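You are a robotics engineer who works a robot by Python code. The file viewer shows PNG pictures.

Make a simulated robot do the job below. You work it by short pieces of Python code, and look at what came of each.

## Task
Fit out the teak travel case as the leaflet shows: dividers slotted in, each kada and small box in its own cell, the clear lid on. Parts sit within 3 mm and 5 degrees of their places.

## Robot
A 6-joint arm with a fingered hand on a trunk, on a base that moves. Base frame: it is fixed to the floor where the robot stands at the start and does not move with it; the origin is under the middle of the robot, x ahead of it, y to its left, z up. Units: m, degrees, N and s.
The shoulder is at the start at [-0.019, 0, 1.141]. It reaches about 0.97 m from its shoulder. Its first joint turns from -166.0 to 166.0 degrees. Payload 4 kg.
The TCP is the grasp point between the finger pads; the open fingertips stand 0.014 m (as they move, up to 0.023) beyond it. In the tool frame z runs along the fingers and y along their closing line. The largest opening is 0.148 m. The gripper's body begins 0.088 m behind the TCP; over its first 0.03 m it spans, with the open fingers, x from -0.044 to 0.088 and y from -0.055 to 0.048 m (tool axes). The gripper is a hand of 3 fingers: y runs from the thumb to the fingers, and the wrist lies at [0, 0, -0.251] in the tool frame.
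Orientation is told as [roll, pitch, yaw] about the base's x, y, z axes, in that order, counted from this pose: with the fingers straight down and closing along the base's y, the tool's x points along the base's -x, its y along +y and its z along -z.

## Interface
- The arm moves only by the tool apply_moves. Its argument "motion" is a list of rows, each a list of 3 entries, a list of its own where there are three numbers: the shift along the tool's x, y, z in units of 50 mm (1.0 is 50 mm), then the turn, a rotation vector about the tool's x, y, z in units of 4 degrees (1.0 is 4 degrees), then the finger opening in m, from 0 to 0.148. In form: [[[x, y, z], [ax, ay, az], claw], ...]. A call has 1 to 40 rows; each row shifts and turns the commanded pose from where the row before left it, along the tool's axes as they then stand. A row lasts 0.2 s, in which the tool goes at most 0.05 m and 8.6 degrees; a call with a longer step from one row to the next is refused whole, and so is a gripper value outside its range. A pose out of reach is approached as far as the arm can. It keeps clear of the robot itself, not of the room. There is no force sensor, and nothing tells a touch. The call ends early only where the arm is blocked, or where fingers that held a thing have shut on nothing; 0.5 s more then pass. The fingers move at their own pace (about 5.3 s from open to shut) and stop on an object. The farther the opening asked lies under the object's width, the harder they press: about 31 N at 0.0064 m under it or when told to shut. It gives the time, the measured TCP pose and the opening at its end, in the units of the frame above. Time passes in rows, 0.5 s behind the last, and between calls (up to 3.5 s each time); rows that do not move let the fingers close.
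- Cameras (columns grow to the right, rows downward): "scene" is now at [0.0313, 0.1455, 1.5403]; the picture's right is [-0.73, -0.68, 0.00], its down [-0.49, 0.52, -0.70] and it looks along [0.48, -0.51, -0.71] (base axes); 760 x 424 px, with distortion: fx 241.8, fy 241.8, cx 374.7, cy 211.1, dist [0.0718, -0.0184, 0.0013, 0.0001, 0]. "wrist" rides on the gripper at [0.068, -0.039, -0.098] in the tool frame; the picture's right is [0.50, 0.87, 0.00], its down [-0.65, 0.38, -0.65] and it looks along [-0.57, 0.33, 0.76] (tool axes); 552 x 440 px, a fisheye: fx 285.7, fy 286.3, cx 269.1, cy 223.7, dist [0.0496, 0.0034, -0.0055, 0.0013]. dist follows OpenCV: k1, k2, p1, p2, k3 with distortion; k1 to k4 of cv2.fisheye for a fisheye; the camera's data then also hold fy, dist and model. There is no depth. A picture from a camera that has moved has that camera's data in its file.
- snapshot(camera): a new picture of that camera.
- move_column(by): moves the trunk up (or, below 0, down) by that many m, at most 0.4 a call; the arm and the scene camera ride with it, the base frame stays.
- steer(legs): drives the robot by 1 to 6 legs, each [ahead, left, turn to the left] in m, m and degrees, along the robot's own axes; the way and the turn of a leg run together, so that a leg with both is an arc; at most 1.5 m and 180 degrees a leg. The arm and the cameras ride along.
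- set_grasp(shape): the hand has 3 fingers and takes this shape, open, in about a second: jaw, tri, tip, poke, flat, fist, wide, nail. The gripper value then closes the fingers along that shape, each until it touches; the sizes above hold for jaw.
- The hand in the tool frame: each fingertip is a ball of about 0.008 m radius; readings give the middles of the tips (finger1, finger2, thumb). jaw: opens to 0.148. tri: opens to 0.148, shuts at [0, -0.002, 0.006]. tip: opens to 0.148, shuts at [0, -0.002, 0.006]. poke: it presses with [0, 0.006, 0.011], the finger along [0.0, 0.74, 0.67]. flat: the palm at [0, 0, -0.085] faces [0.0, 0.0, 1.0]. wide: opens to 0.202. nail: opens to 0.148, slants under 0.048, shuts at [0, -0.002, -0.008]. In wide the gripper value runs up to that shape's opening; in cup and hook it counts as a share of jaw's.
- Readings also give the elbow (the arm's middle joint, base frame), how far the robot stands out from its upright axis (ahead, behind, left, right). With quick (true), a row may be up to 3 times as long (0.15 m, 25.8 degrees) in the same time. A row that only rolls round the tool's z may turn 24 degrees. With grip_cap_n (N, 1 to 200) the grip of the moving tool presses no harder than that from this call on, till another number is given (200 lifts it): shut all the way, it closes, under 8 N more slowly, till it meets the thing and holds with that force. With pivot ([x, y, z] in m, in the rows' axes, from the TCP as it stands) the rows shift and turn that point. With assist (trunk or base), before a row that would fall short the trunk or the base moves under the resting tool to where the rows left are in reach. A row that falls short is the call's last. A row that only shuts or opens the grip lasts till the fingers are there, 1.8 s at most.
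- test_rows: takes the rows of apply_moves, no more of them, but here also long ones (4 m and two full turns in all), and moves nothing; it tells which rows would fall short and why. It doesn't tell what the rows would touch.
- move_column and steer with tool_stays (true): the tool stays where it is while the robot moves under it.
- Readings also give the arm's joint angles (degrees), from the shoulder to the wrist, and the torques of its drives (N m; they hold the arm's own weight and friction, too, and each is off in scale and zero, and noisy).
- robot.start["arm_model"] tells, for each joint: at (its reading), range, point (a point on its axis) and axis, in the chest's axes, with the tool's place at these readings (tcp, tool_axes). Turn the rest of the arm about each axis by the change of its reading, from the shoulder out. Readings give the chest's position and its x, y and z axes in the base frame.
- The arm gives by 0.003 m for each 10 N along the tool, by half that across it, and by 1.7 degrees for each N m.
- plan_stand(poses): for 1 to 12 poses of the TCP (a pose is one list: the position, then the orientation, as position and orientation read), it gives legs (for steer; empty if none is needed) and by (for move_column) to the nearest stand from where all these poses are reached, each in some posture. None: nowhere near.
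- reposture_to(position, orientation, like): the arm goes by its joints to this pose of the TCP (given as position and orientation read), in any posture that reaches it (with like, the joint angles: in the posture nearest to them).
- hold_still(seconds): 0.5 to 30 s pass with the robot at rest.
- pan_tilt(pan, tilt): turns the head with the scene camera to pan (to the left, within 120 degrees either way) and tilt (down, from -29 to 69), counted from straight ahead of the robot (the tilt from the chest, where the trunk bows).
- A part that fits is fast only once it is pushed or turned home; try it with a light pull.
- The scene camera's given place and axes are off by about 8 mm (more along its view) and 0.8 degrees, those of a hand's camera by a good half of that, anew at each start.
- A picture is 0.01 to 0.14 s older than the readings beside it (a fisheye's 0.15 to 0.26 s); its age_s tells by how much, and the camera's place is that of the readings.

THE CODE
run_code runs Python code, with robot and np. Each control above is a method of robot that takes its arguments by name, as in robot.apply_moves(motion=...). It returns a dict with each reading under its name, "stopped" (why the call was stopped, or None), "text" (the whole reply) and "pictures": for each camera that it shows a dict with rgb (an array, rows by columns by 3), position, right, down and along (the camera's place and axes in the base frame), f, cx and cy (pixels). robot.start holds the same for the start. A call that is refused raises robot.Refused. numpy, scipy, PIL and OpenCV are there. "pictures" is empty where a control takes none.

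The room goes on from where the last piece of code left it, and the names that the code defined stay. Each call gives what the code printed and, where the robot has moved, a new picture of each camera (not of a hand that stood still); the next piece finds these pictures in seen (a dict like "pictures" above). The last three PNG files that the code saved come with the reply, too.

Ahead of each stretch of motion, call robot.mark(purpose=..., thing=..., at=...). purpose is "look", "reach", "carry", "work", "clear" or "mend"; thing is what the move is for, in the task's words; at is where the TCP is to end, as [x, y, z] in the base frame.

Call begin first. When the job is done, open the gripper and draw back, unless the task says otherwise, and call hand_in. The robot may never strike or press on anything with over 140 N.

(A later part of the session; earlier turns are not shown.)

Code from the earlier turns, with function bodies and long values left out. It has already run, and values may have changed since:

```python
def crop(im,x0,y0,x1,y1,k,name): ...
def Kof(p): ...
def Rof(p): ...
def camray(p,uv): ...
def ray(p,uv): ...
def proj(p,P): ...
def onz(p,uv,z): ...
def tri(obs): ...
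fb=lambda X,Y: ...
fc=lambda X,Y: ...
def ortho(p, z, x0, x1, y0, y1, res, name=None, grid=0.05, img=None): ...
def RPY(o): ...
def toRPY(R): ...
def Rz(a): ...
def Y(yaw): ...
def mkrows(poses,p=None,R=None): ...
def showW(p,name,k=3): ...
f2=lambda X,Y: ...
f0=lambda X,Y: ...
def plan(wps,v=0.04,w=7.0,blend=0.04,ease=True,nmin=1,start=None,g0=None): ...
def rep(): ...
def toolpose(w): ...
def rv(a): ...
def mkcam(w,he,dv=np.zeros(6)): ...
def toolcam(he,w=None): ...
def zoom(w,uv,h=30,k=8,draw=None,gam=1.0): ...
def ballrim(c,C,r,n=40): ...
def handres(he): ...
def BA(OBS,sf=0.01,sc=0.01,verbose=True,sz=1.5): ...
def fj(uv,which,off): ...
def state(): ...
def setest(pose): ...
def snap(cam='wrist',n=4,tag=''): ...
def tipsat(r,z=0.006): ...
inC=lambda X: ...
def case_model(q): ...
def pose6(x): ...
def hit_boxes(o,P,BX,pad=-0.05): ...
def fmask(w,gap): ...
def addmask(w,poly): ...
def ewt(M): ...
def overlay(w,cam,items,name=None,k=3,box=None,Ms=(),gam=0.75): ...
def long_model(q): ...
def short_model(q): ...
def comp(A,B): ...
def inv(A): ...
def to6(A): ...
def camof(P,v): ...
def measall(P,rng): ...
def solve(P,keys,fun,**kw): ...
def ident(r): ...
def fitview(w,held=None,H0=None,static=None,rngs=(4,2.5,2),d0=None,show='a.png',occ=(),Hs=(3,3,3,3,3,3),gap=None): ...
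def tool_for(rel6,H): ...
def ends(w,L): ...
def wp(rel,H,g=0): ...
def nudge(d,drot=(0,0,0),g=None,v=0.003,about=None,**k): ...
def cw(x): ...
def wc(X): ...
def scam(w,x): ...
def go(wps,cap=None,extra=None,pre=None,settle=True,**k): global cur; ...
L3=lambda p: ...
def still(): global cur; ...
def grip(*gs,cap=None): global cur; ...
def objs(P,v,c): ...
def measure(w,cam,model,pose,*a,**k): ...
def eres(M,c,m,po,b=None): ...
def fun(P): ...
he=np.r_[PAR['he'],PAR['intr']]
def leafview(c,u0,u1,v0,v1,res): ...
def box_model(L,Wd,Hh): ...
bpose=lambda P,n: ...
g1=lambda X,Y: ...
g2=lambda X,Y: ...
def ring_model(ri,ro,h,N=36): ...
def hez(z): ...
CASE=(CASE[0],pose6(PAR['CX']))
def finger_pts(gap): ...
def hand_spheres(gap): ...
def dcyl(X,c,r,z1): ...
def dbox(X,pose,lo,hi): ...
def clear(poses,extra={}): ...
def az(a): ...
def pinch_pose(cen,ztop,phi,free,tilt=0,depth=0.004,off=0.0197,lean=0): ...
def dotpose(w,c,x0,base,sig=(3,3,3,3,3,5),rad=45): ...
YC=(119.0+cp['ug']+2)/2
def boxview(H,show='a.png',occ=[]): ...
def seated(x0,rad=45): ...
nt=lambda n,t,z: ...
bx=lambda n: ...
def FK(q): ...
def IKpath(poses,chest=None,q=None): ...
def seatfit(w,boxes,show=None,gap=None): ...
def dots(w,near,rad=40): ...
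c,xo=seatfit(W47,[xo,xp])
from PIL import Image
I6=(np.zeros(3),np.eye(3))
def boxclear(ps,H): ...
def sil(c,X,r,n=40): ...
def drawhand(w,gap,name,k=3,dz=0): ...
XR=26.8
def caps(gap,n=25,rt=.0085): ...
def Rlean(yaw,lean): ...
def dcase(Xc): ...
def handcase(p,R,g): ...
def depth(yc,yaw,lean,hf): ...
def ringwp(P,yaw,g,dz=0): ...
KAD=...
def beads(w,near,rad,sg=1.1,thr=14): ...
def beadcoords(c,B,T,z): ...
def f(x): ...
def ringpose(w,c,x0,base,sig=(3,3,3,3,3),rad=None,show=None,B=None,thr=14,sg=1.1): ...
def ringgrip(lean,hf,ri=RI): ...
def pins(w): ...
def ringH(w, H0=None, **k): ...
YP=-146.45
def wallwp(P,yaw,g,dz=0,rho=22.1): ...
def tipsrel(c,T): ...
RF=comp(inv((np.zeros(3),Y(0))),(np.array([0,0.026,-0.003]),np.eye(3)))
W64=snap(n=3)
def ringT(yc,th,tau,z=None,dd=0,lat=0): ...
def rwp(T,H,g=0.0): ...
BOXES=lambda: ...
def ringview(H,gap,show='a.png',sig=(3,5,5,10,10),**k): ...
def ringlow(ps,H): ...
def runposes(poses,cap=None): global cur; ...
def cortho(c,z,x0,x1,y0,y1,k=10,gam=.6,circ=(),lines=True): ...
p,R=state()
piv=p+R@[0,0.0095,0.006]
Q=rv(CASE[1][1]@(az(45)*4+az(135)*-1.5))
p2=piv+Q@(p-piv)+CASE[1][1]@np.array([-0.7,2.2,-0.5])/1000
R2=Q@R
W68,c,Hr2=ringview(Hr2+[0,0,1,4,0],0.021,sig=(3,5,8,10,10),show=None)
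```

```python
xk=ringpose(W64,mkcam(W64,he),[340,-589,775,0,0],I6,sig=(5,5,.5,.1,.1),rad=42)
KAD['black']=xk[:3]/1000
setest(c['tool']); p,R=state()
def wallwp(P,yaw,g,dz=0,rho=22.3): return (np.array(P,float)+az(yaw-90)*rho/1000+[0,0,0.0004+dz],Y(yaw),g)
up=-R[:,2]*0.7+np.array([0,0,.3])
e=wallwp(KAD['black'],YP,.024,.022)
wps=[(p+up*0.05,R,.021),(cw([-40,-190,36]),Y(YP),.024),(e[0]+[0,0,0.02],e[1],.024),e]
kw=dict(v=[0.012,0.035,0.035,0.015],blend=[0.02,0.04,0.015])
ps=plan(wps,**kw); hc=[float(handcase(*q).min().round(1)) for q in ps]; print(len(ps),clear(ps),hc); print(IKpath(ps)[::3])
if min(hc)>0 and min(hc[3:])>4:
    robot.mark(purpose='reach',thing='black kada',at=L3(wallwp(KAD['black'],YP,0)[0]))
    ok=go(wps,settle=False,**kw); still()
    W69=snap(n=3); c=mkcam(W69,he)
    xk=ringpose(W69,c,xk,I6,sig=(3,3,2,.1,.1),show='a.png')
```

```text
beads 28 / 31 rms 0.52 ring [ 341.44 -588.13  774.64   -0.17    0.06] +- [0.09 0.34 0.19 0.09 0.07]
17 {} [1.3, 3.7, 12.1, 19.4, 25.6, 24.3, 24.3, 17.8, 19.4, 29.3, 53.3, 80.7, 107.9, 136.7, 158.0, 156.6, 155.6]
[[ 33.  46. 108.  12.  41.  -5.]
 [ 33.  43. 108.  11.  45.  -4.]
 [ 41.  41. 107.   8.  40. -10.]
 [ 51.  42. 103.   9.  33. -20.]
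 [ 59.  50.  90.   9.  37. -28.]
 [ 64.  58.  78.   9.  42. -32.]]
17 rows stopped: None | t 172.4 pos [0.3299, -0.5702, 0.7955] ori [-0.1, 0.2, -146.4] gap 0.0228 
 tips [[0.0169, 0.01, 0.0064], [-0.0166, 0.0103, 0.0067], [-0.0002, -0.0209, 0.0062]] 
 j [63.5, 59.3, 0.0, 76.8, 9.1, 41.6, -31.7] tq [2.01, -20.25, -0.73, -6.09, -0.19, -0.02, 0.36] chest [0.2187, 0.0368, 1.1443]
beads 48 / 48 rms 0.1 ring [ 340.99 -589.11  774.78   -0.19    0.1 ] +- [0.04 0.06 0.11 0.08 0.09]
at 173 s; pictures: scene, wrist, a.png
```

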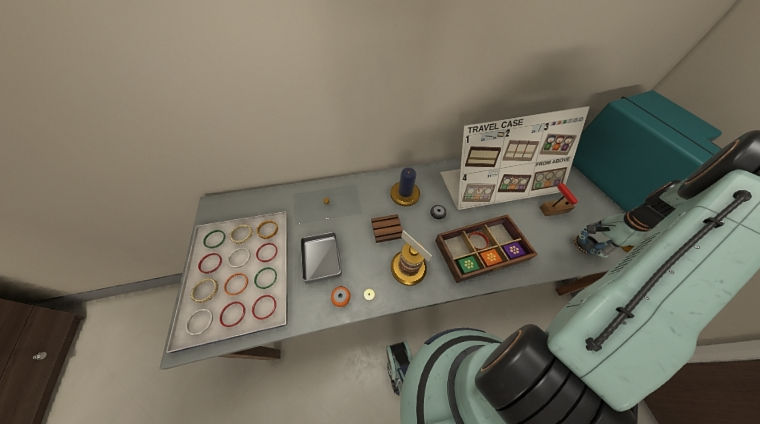

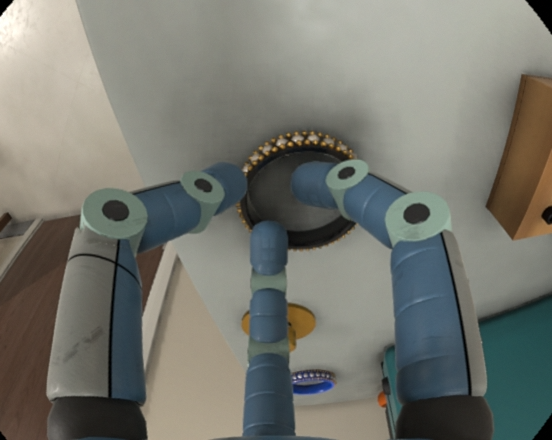

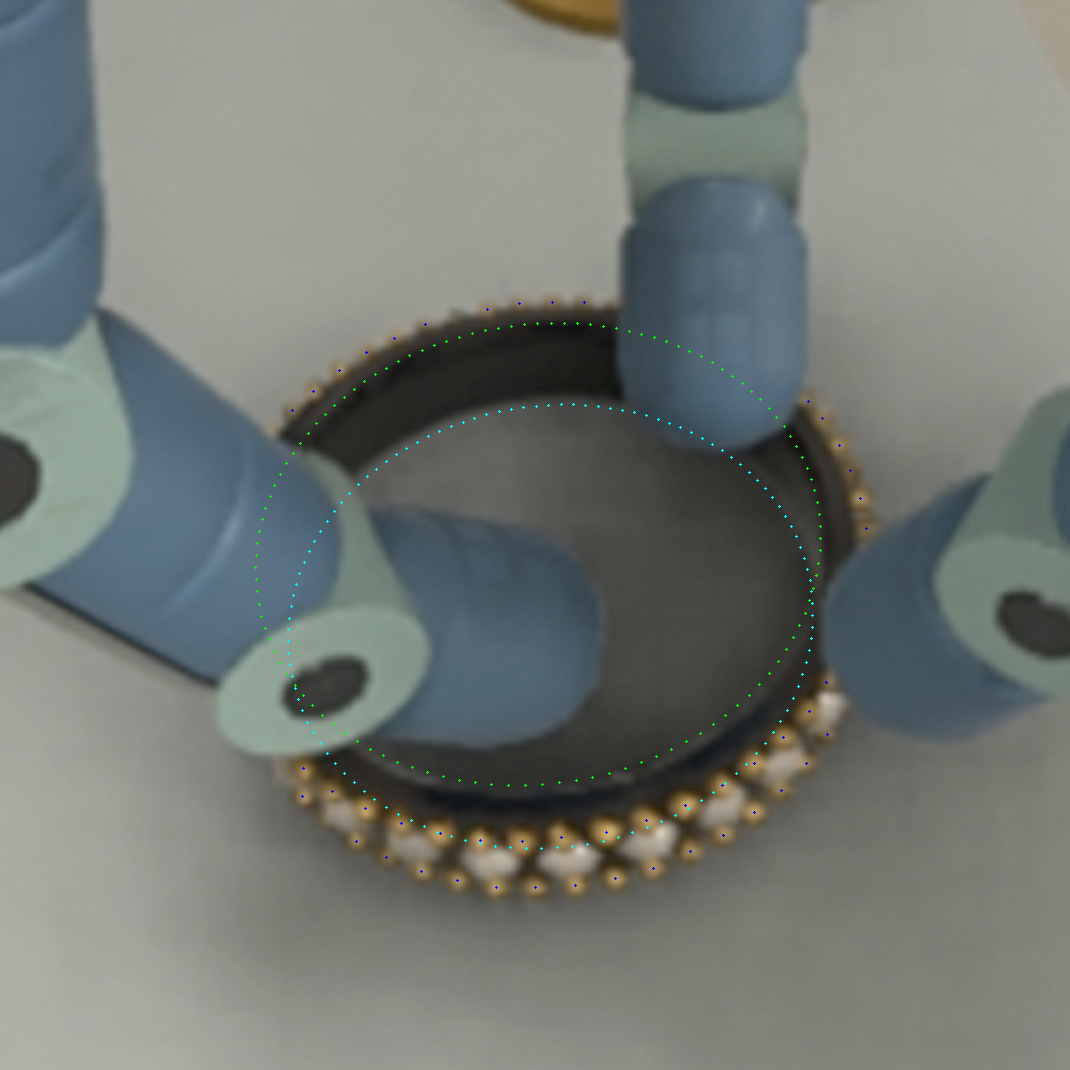

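```python
KAD['black']=xk[:3]/1000; setest(c['tool'])
robot.mark(purpose='reach',thing='black kada',at=L3(wallwp(KAD['black'],YP,0)[0]))
ok=go([wallwp(KAD['black'],YP,.024)],settle=False,v=0.006)
p,R=wallwp(KAD['black'],YP,.024)[:2]; setest((p,R))
runposes([(p+[0,0,-.0006]+az(YP-90)*0.0015,R,0.0),(p+[0,0,-.0012]+az(YP-90)*0.003,R,0.0)],cap=3)
grip(0.0,cap=12)
W70=snap(n=3); c=mkcam(W70,he)
Hk=ringH(W70,[0,0.8,3.6,1,-1],sig=(3,5,3,4,4),show='a.png'); print(tipsrel(c,comp(comp(c['tool'],RF),pose6(np.r_[Hk,0]))))
```

```text
6 rows stopped: None | t 174.5 pos [0.329, -0.5724, 0.7778] ori [0.0, 0.1, -146.4] gap 0.0238 
 tips [[0.0154, 0.0088, 0.0047], [-0.0142, 0.0102, 0.0049], [-0.0002, -0.0209, 0.0062]] 
 j [63.4, 61.4, 0.0, 75.8, 9.4, 40.2, -32.0] tq [2.83, -18.27, -0.94, -4.62, -0.1, -0.01, 0.34] chest [0.2195, 0.0376, 1.1445]
stopped: None | t 175.4 pos [0.3272, -0.569, 0.7751] ori [0.0, 0.2, -146.4] gap 0.0129 
 tips [[0.0078, 0.0059, 0.0077], [-0.0078, 0.0047, 0.0058], [-0.0002, -0.0209, 0.0062]] 
 j [63.5, 61.4, 0.0, 76.6, 9.5, 39.6, -32.3] tq [3.36, -17.96, -0.84, -4.72, -0.32, 0.32, 0.23] chest [0.2196, 0.0374, 1.1445]
stopped: None | t 176.2 pos [0.3272, -0.5678, 0.7735] ori [-0.1, 0.2, -146.4] gap 0.0105 
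 tips [[0.0051, 0.0017, 0.0051], [-0.0055, 0.0021, 0.005], [-0.0004, -0.0154, 0.0053]] 
 j [63.5, 61.4, 0.0, 76.5, 9.5, 39.6, -32.3] tq [3.02, -19.95, -0.69, -5.37, -0.35, 0.27, 0.2] chest [0.2196, 0.0372, 1.1444]
beads 52 / 57 rms 0.13 ring [ 0.17 -1.41  3.23  0.28 -0.92] +- [0.07 0.06 0.12 0.13 0.15]
[[23.5, -5.1], [23.1, -5.2], [40.0, -5.3]]
at 176 s; pictures: scene, wrist, a.png
```

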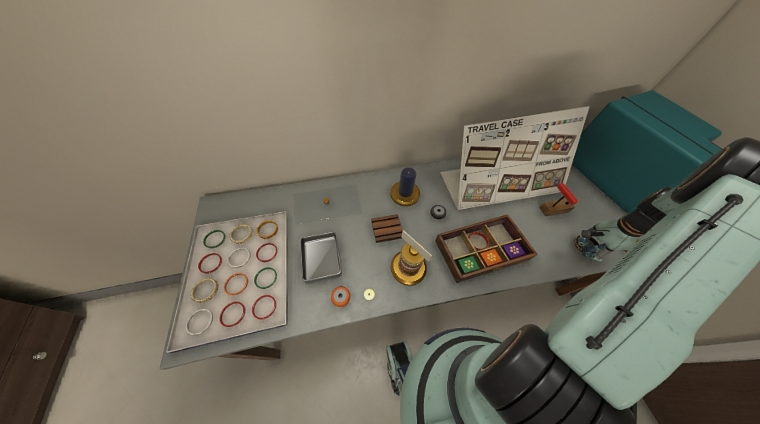

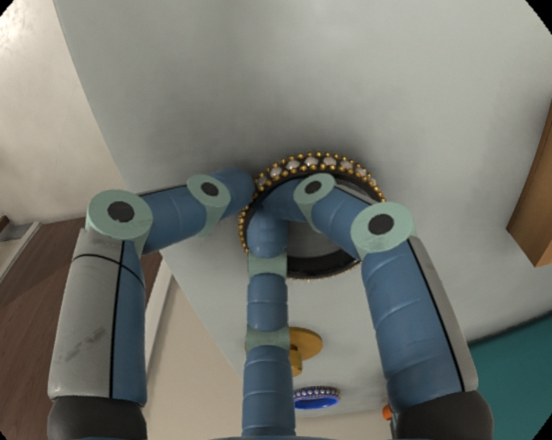

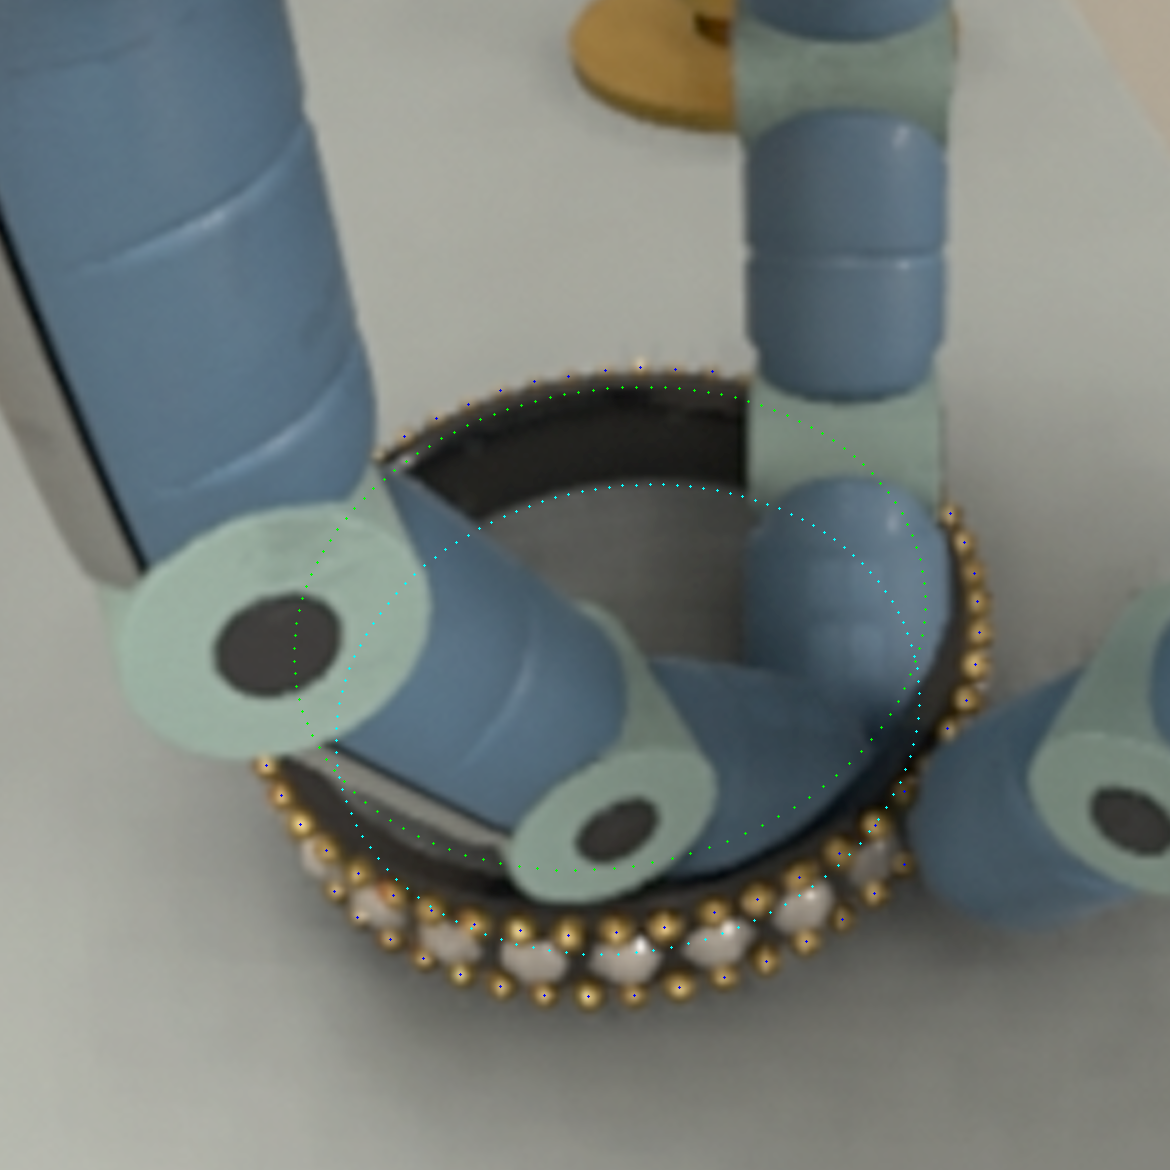

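```python
setest(c['tool']); p,R=state()
Hk0=Hk+[0,0.5,1,2,0]
e=rwp(ringT(-YC,135,12,18),Hk0); m=rwp(ringT(-YC,135,12,32),Hk0)
wps=[(p+[0,0,0.03],R,0.0),(cw([-50,-210,36]),rv(CASE[1][1]@az(45)*7)@R,0.0),m,e]
kw=dict(v=[0.009,0.028,0.028,0.008],blend=[0.015,0.05,0.02])
ps=plan(wps,**kw); rl=ringlow(ps,Hk0); print(len(ps),clear(ps),rl); print(IKpath(ps+[rwp(ringT(-YC,135,12),Hk0)])[::4])
if min(rl[:-3])>7:
    robot.mark(purpose='carry',thing='black kada',at=L3(rwp(ringT(-YC,135,12),Hk0)[0]))
    ok=go(wps,settle=False,**kw); still()
    W71,c,Hk=ringview(Hk0,0.006)
```

```text
17 {} [171.8, 171.8, 171.7, 169.3, 150.3, 126.6, 102.8, 79.4, 56.4, 35.1, 21.3, 16.2, 12.9, 11.7, 11.0, 8.9, 6.9]
[[ 64.  61.  76.   9.  40. -32.]
 [ 62.  56.  81.   8.  42. -30.]
 [ 53.  47.  93.   5.  43. -19.]
 [ 43.  42. 102.   6.  44. -10.]
 [ 39.  43. 103.   7.  43.  -7.]]
17 rows stopped: None | t 179.9 pos [0.4872, -0.3403, 0.8306] ori [-14.3, 0.6, -146.5] gap 0.0101 
 tips [[0.0051, 0.0017, 0.0051], [-0.0055, 0.0021, 0.005], [-0.0004, -0.0154, 0.0053]] 
 j [38.8, 43.4, 0.0, 103.3, 6.8, 42.7, -6.1] tq [2.13, -17.59, -0.58, -4.88, -0.18, 0.25, 0.18] chest [0.2196, 0.0372, 1.1444]
beads 51 / 73 rms 0.15 ring [ 0.44 -1.33  2.55 -0.72 -1.38] +- [0.07 0.07 0.14 0.13 0.16]
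d [ 1.28  0.24  0.66 -0.31 -0.19  0.21] +- [0.05 0.06 0.06 0.04 0.06 0.03] n [518, 105, 153, 36] mad [0.15, 0.07, 0.36, 0.59]
ring top centre [ 28.6 -81.2  16.2] far low edge [  48.6 -101.3   -5.8] near low edge [  3.3 -56.3  11. ] tilt 14.7 
 tips [array([ 15.9, -60.7,  17.2]), array([  8.7, -68.5,  17.1]), array([  0.2, -52.9,  21.1])]
at 180 s; pictures: scene, wrist, a.png
```

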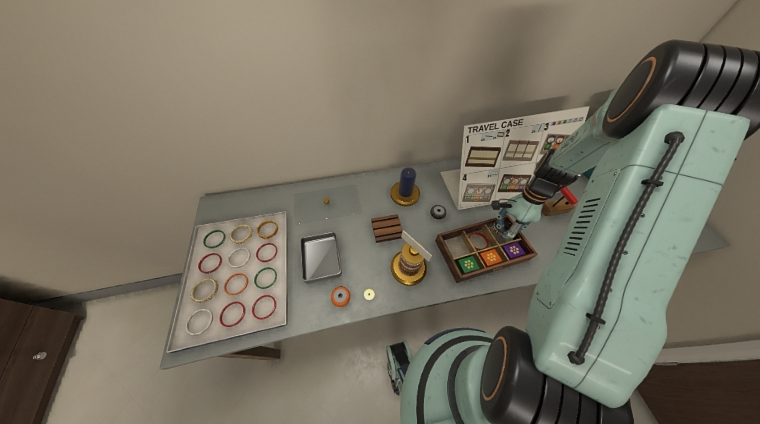

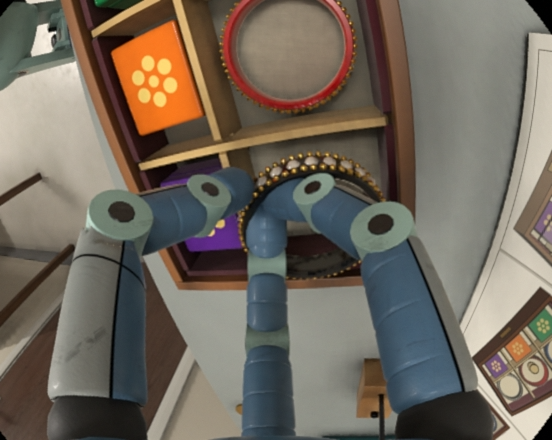

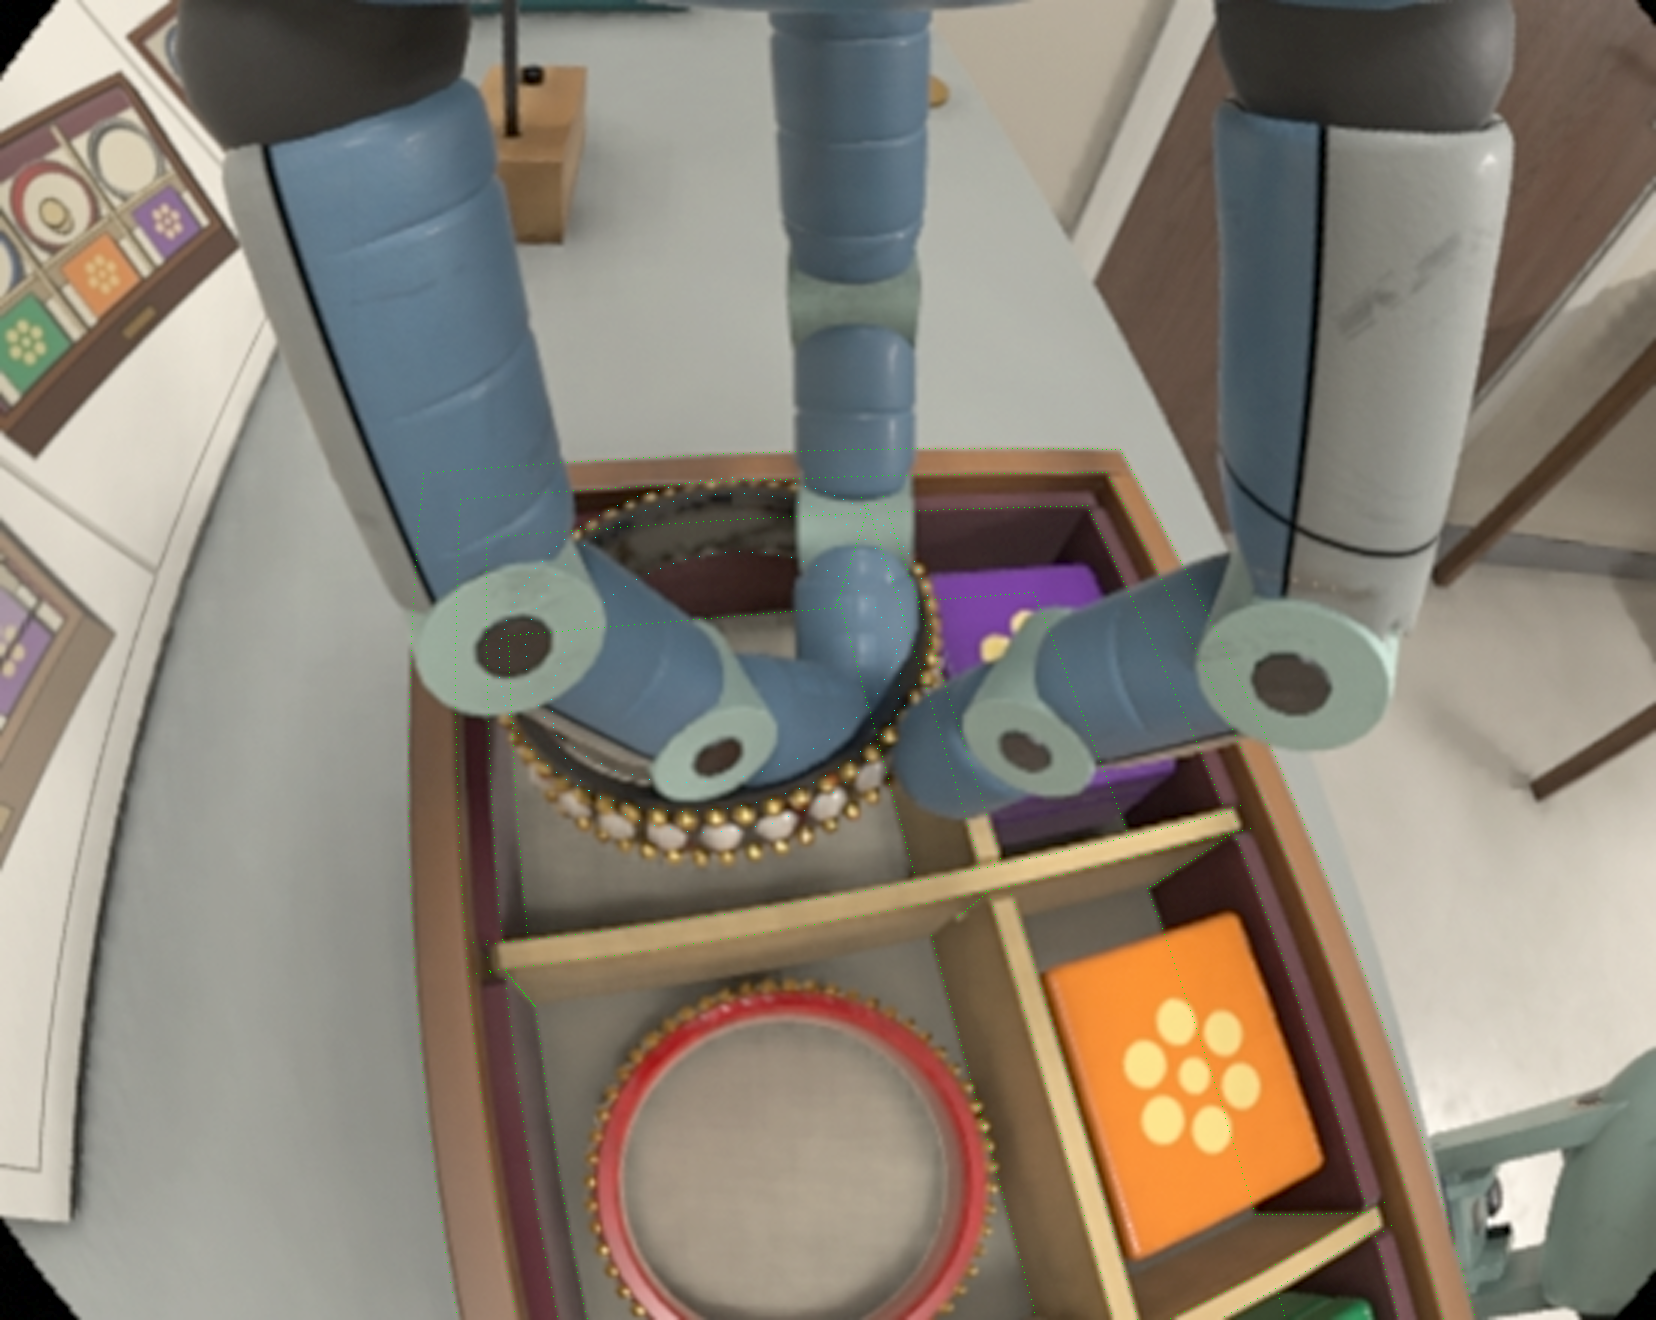

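```python
xrs=ringpose(W71,c,[XR,0,-26.6,0,0],CASE[1],sig=(3,3,1.5,.1,.1),rad=85)
x0=np.array(xo); x0[2:5]=[-12.45,0,0]; dotpose(W71,c,x0,CASE[1],sig=(5,5,.15,.1,.1,8),rad=35)
setest(c['tool'])
Hv=Hk+[0,-0.7,3.35,6.2,0]
e=rwp(ringT(-YC,135,11,-20.6,dd=0),Hv); print(toRPY(e[1]))
d=CASE[1][1]@az(135)
fin=(e[0]-d*0.001,e[1],.021)
print(handcase(*fin),[(wc(fin[0]+fin[1]@F[3])+[0,YC,0]).round(1).tolist() for F in finger_pts(.021)])
m=(e[0]+[0,0,0.024]+d*0.0005,e[1],0.0)
ps=plan([m,e],v=[0.007,0.005],blend=0.004); print(ringlow(ps,Hk))
ok=go([m,e],settle=False,v=[0.007,0.005],blend=0.004); still()
W72,c,Hk2=ringview(Hv,0.006)
```

```text
beads 42 / 42 rms 0.08 ring [ 25.92   0.37 -26.31   0.02   0.01] +- [0.03 0.04 0.11 0.1  0.1 ]
dots 7 res px 0.18 pose [-42.24   2.03 -12.47   0.03   0.01 180.61] +- [0.1  0.03 0.14 0.11 0.1  0.16]
[ -16.4449    1.3235 -146.8402]
[2.1805 1.2248 0.4366] [[30.2, 20.6, -24.6], [7.0, -2.3, -25.4], [-0.5, 28.3, -17.0]]
[6.1, 6.1, 3.5, 3.3, 3.3, 3.2, -1.5, -3.4, -2.9]
9 rows stopped: None | t 182.5 pos [0.4892, -0.3442, 0.7936] ori [-16.5, 1.2, -147.2] gap 0.0098 
 tips [[0.0051, 0.0017, 0.0051], [-0.0055, 0.0021, 0.005], [-0.0004, -0.0154, 0.0053]] 
 j [38.9, 49.5, 0.0, 99.2, 7.7, 42.9, -6.7] tq [2.3, -18.25, -0.9, -4.39, -0.19, 0.17, 0.29] chest [0.2196, 0.0372, 1.1445]
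beads 36 / 75 rms 0.09 ring [ 0.31 -2.32  5.9   5.11 -1.5 ] +- [0.07 0.07 0.13 0.16 0.25]
d [ 0.53  1.05  0.27 -0.33 -0.1   0.2 ] +- [0.03 0.03 0.04 0.03 0.04 0.03] n [569, 150, 184, 31] mad [0.17, 0.05, 0.31, 1.04]
ring top centre [ 30.  -83.  -19.2] far low edge [  50.9 -104.2  -39.3] near low edge [  5.2 -58.2 -26.7] tilt 11.0 
 tips [array([ 17.5, -62.6, -20.7]), array([ 10.3, -70.3, -20.9]), array([  2. , -54.7, -16.2])]
at 183 s; pictures: scene, wrist, a.png
```

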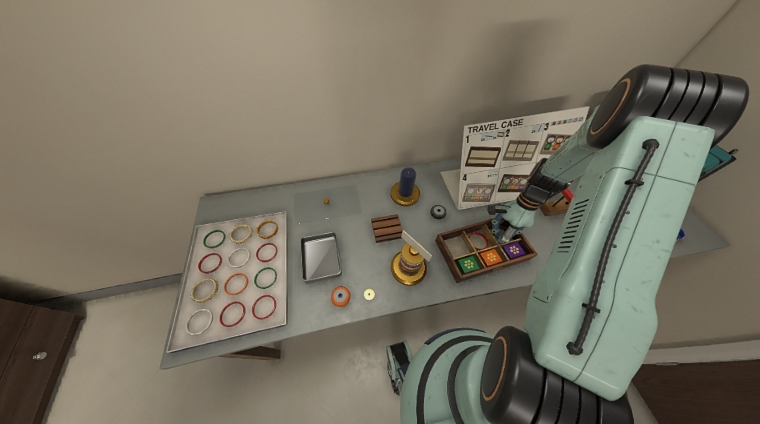

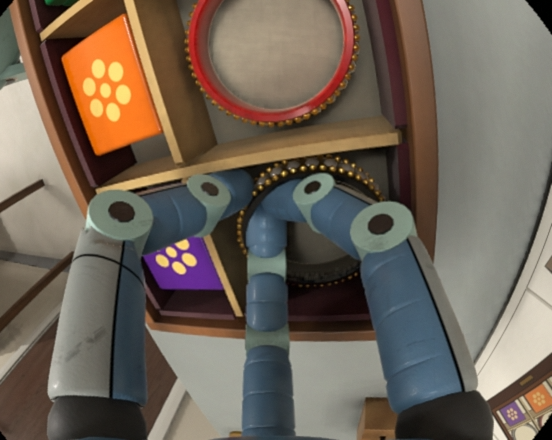

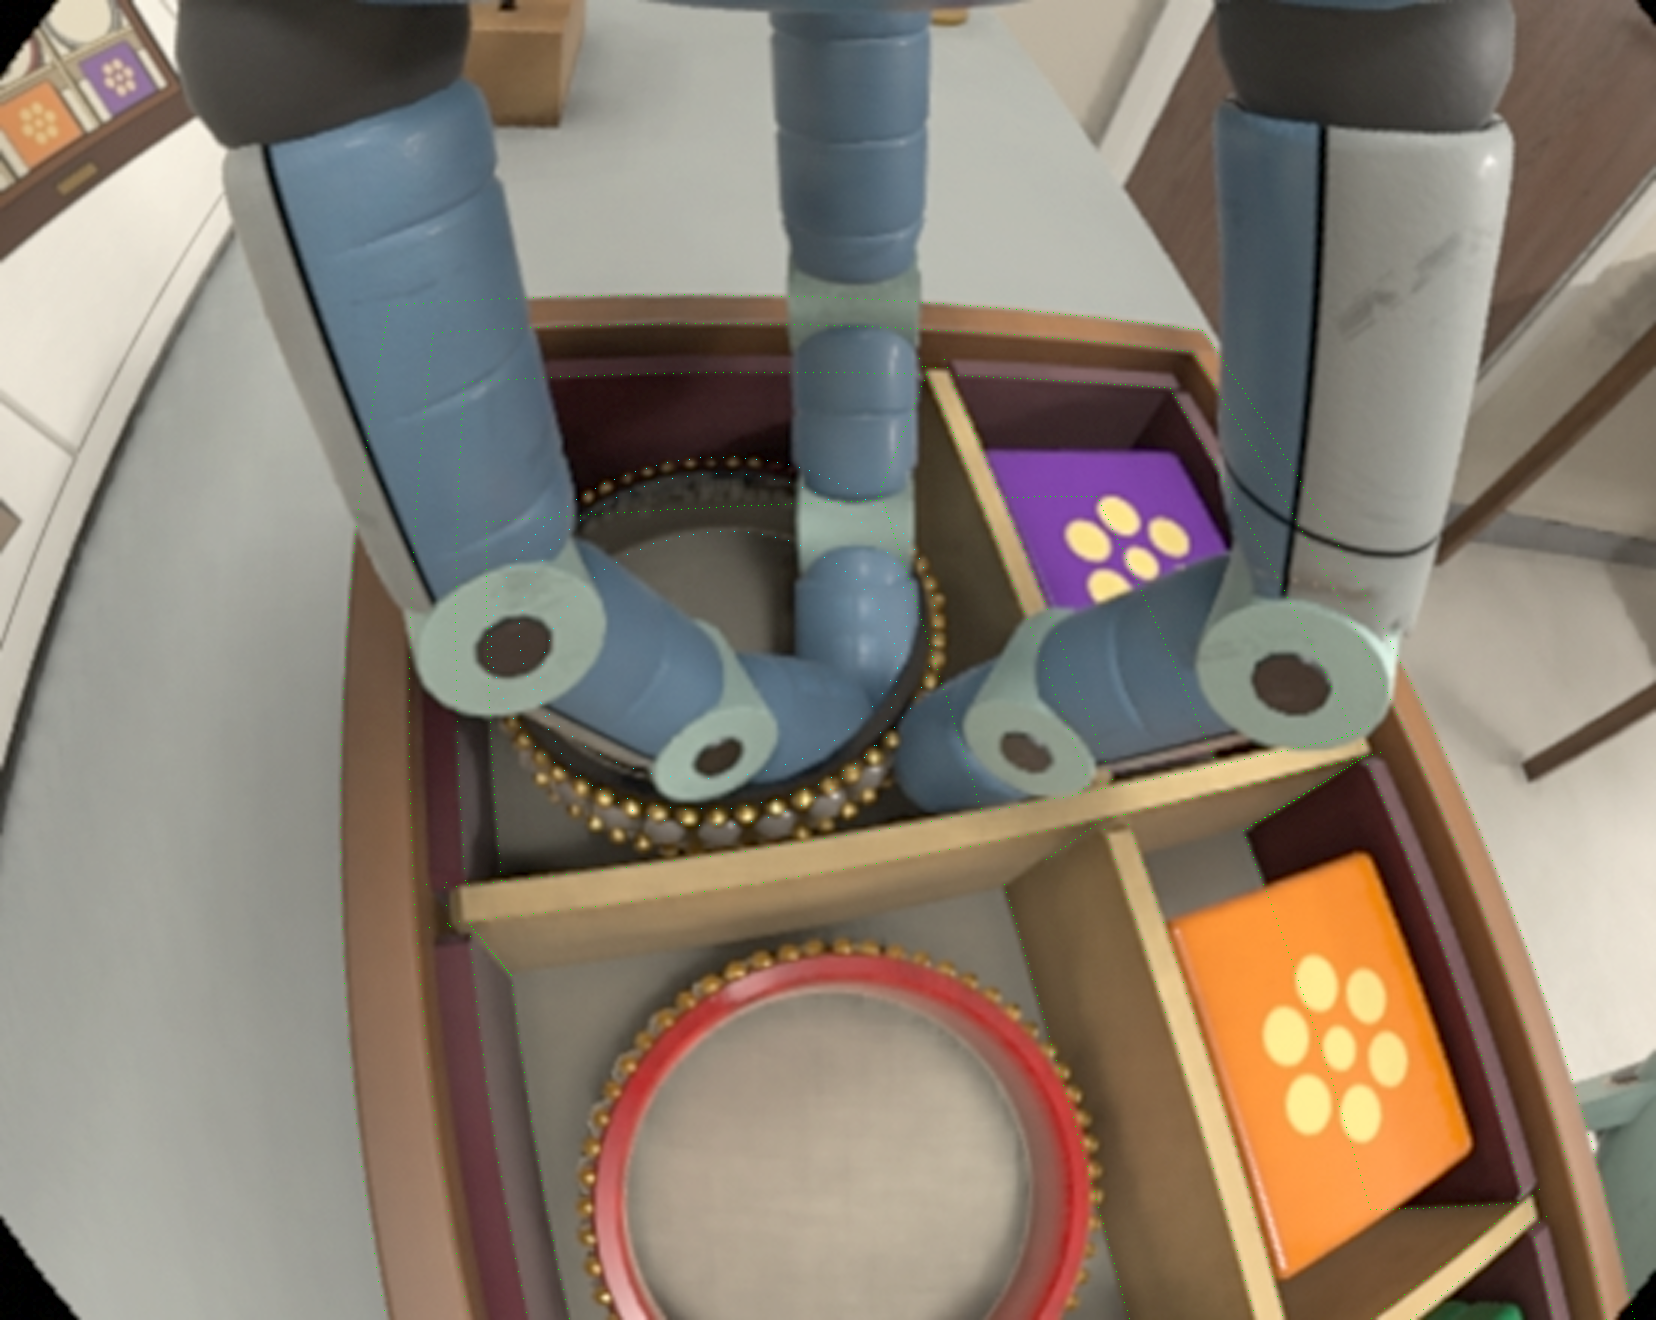

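```python
setest(c['tool']); p,R=state()
print(handcase(p,R,.021),[(wc(p+R@F[3])+[0,YC,0]).round(1).tolist() for F in finger_pts(.021)])
robot.mark(purpose='clear',thing='black kada',at=L3(p))
grip(0.021); still()
W73,c,Hk2=ringview(np.array([-0.25,-3.5,0.,16,-1.9]),0.021,sig=(3,5,8,10,10),show=None,thr=10)
Image.fromarray(np.hstack([cortho(c,-41,-20,72,-46-YC,46-YC,8,circ=[(XR,-YC,29,(0,255,255))]),cortho(c,-27.5,-20,72,-46-YC,46-YC,8,circ=[(XR,-YC,33.55,(0,255,255))])])).save('a.png')
```

```text
[2.6184 2.5756 0.0479] [[30.5, 20.9, -23.5], [7.3, -1.9, -24.1], [-0.2, 28.7, -16.0]]
stopped: None | t 183.9 pos [0.4891, -0.3441, 0.7936] ori [-16.5, 1.2, -147.2] gap 0.0215 
 tips [[0.0167, 0.0093, 0.0068], [-0.0162, 0.0088, 0.0063], [0.0007, -0.019, 0.0055]] 
 j [38.9, 49.5, 0.0, 99.2, 7.7, 42.9, -6.7] tq [1.73, -17.52, -1.72, -4.85, -0.16, 0.32, 0.13] chest [0.2196, 0.0371, 1.1445]
beads 33 / 71 rms 0.19 ring [-0.53 -2.25 -1.08 16.68 -2.72] +- [0.1  0.07 0.16 0.28 0.29]
d [ 0.54  1.06  0.29 -0.31 -0.1   0.23] +- [0.03 0.03 0.04 0.03 0.04 0.03] n [552, 162, 144, 31] mad [0.17, 0.06, 0.29, 0.96]
ring top centre [ 29.4 -81.  -26. ] far low edge [  52.7 -104.6  -39.7] near low edge [  5.7 -58.2 -40.3] tilt 1.6 
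 tips [array([ 30.6, -59.3, -24.3]), array([  7.7, -83.2, -24.5]), array([  0.3, -52.3, -17. ])]
at 184 s; pictures: scene, wrist, a.png
```

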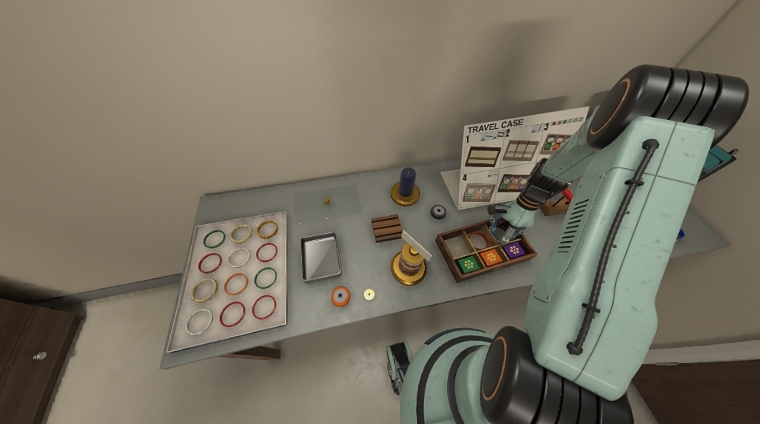

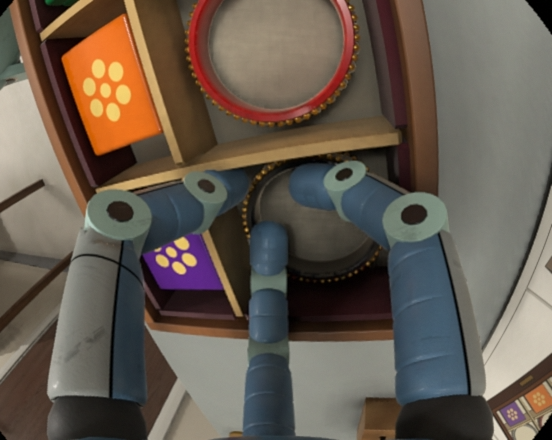

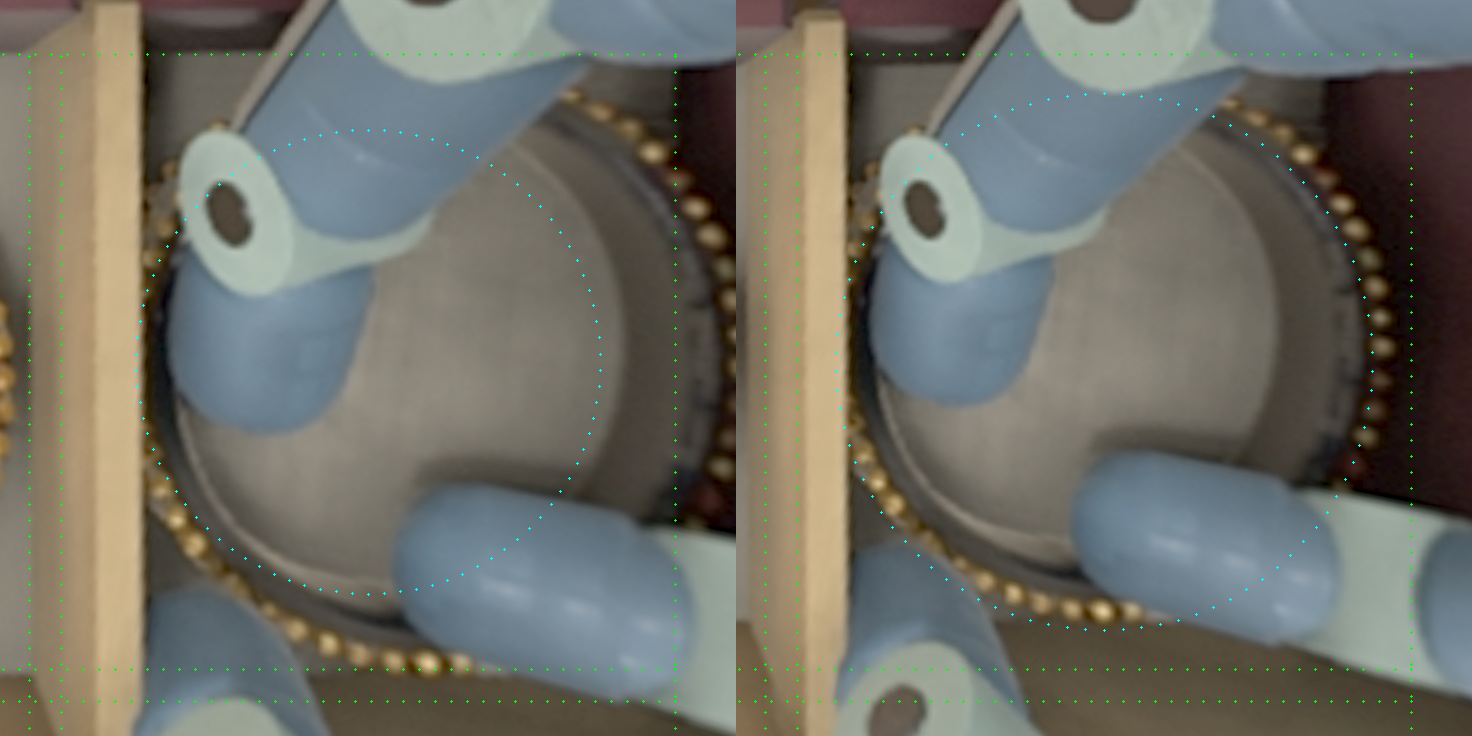

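```python
print(ringpose(W73,c,[29.3,-81,-26.3,0,0],CASE[1],sig=(3,3,.1,.05,.05),thr=10))
setest(c['tool']); p,R=state(); piv=p+R@[0,0.0095,0.006]
def slide(dv):
    best=None
    for a in (2,3,4,5,6):
        for b in (-3,-2,-1,0,1,2,3):
            Q=rv(CASE[1][1]@(az(TH-90)*a+az(TH)*b)); p2=piv+Q@(p-piv)+CASE[1][1]@np.array(dv)/1000; m=handcase(p2,Q@R,.021)
            sc=min(m.min(),0.8)-0.03*np.hypot(a,b)
            if best is None or sc>best[0]: best=(sc,a,b,m,p2,Q@R)
    print(best[1:4]); return best[4],best[5]
TH=135
p2,R2=slide([-2.0,0,-0.9])
robot.mark(purpose='carry',thing='black kada',at=L3(p2))
ok=go([(p2,R2,.021)],settle=False,w=1.8,ease=False,nmin=3); still()
W74,c,Hk2=ringview(Hk2+[0.5,-1,1,4,0],0.021,sig=(3,5,8,10,10),show=None,thr=10)
xks=ringpose(W74,c,[27,-81,-26.3,0,0],CASE[1],sig=(3,3,.1,.05,.05),thr=10)
Image.fromarray(np.hstack([cortho(c,-41,-20,72,-46-YC,46-YC,8,circ=[(XR,-YC,29,(0,255,255))]),cortho(c,-27.5,-20,72,-46-YC,46-YC,8,circ=[(XR,-YC,33.55,(0,255,255))])])).save('a.png')
```

```text
beads 32 / 66 rms 0.24 ring [ 29.24 -81.26 -26.06  -0.04   0.  ] +- [0.05 0.06 0.08 0.05 0.05]
[ 29.2362 -81.2623 -26.063   -0.0423   0.0024]
(3, 1, array([1.31  , 1.0297, 0.5066]))
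3 rows stopped: None | t 185.4 pos [0.4863, -0.3434, 0.7925] ori [-19.2, 0.4, -147.2] gap 0.0205 
 tips [[0.0167, 0.0093, 0.0068], [-0.0154, 0.0091, 0.006], [-0.0004, -0.0179, 0.0053]] 
 j [38.7, 50.9, 0.0, 96.8, 6.1, 46.7, -4.9] tq [1.64, -17.81, -0.45, -4.56, -0.26, 0.47, 0.18] chest [0.2196, 0.0373, 1.1445]
beads 38 / 70 rms 0.25 ring [-0.88 -2.98  0.55 19.24 -1.17] +- [0.12 0.09 0.16 0.32 0.28]
d [ 0.79  0.12  0.28 -0.34 -0.04  0.22] +- [0.03 0.03 0.04 0.03 0.04 0.03] n [548, 158, 146, 28] mad [0.16, 0.06, 0.25, 1.02]
ring top centre [ 26.4 -80.3 -26. ] far low edge [  49.5 -103.9  -39.9] near low edge [  3.  -57.1 -40.1] tilt 0.9 
 tips [array([ 27.6, -58.9, -25.6]), array([  5.3, -81.4, -24.1]), array([ -2.3, -52.9, -15.4])]
beads 35 / 69 rms 0.22 ring [ 26.22 -80.59 -26.06  -0.06   0.01] +- [0.06 0.07 0.07 0.05 0.05]
at 186 s; pictures: scene, wrist, a.png
```

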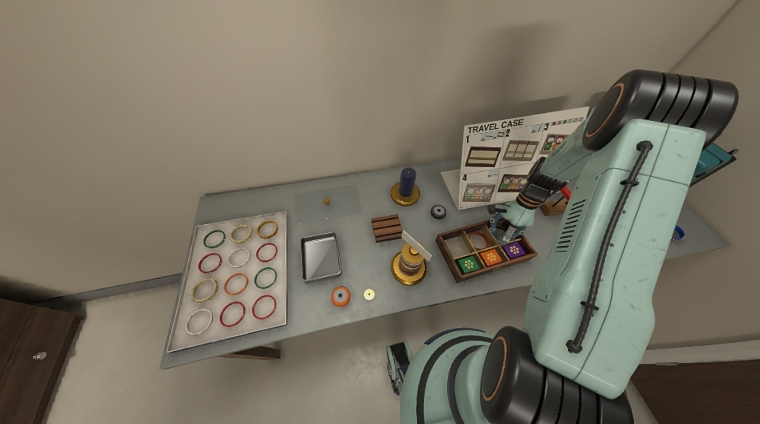

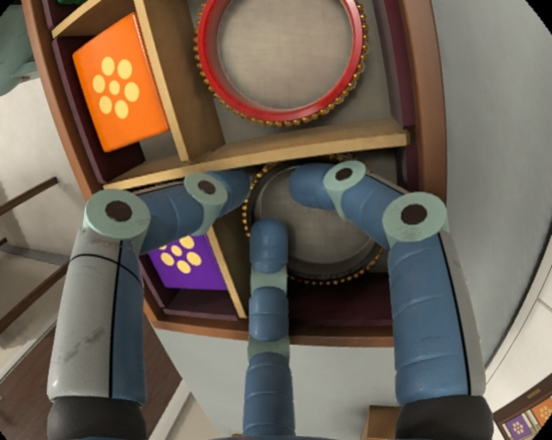

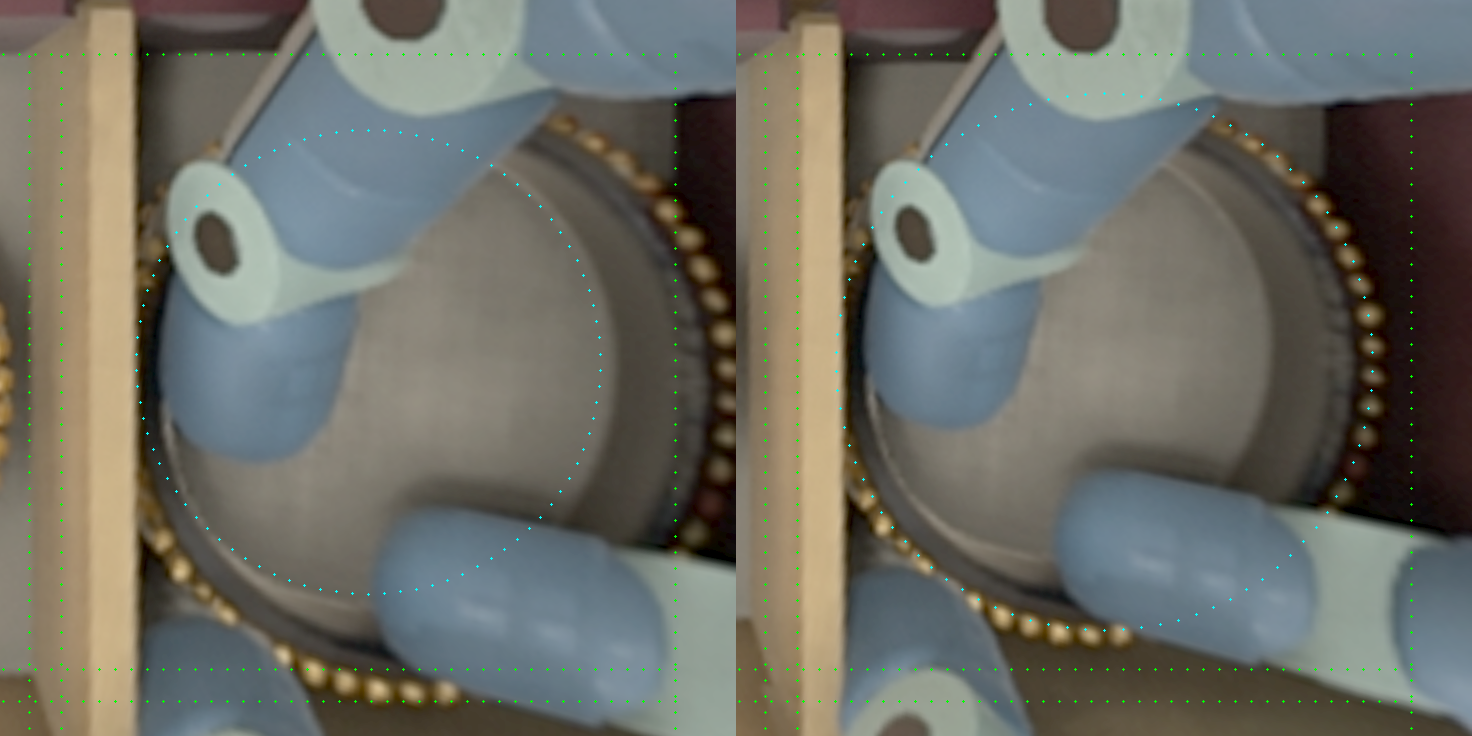

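```python
cB=mkcam(W69,he)
o=ortho(cB,0.7735,0.18,0.44,-1.02,-0.76,0.0004,name='b.png',grid=0.04)
setest(c['tool']); p,R=state()
STEP=0.22; tv=az(-17.8+90)
up=-R[:,2]*0.7+np.array([0,0,.3])
e=wallwp(KAD['blue']+tv*STEP,YP,.024,.055)
wps=[(p+up*0.05,R,.021),(cw([-25,-190,38]),rv(CASE[1][1]@az(45)*10)@Y(YP),.024),e]
kw=dict(v=[0.012,0.035,0.035],blend=[0.02,0.04])
ps=plan(wps,**kw); hc=[float(handcase(*q).min().round(1)) for q in ps]; print(len(ps),clear(ps),hc); print(IKpath(ps+[wallwp(KAD['blue']+tv*STEP,YP,.024,0)])[-3:])
print(clear([(e[0]-tv*s_,e[1],.024) for s_ in np.linspace(0,STEP,8)]))
if min(hc)>0 and min(hc[3:])>4:
    robot.mark(purpose='reach',thing='blue kada',at=L3(wallwp(KAD['blue'],YP,0)[0]))
    ok=go(wps,settle=False,**kw)
```

```text
16 {'key': (0.0347, 'f1', 11)} [0.5, 2.8, 11.2, 18.8, 23.6, 16.8, 19.4, 36.6, 60.5, 88.3, 117.5, 146.3, 175.4, 205.2, 225.7, 236.0]
[[ 66.  65.  58.   7.  55. -32.]
 [ 67.  66.  56.   7.  56. -33.]
 [ 67.  72.  52.   8.  53. -33.]]
{}
16 rows stopped: None | t 189.6 pos [0.3016, -0.6402, 0.8273] ori [-0.6, 0.2, -146.5] gap 0.0208 
 tips [[0.0167, 0.01, 0.0061], [-0.0165, 0.0085, 0.0053], [0.0003, -0.0186, 0.0061]] 
 j [67.1, 67.0, 0.0, 53.9, 7.1, 57.4, -32.3] tq [3.45, -22.87, -0.99, -7.66, -0.2, -0.02, 0.29] chest [0.2197, 0.0373, 1.1445]
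at 190 s; pictures: scene, wrist, b.png
```

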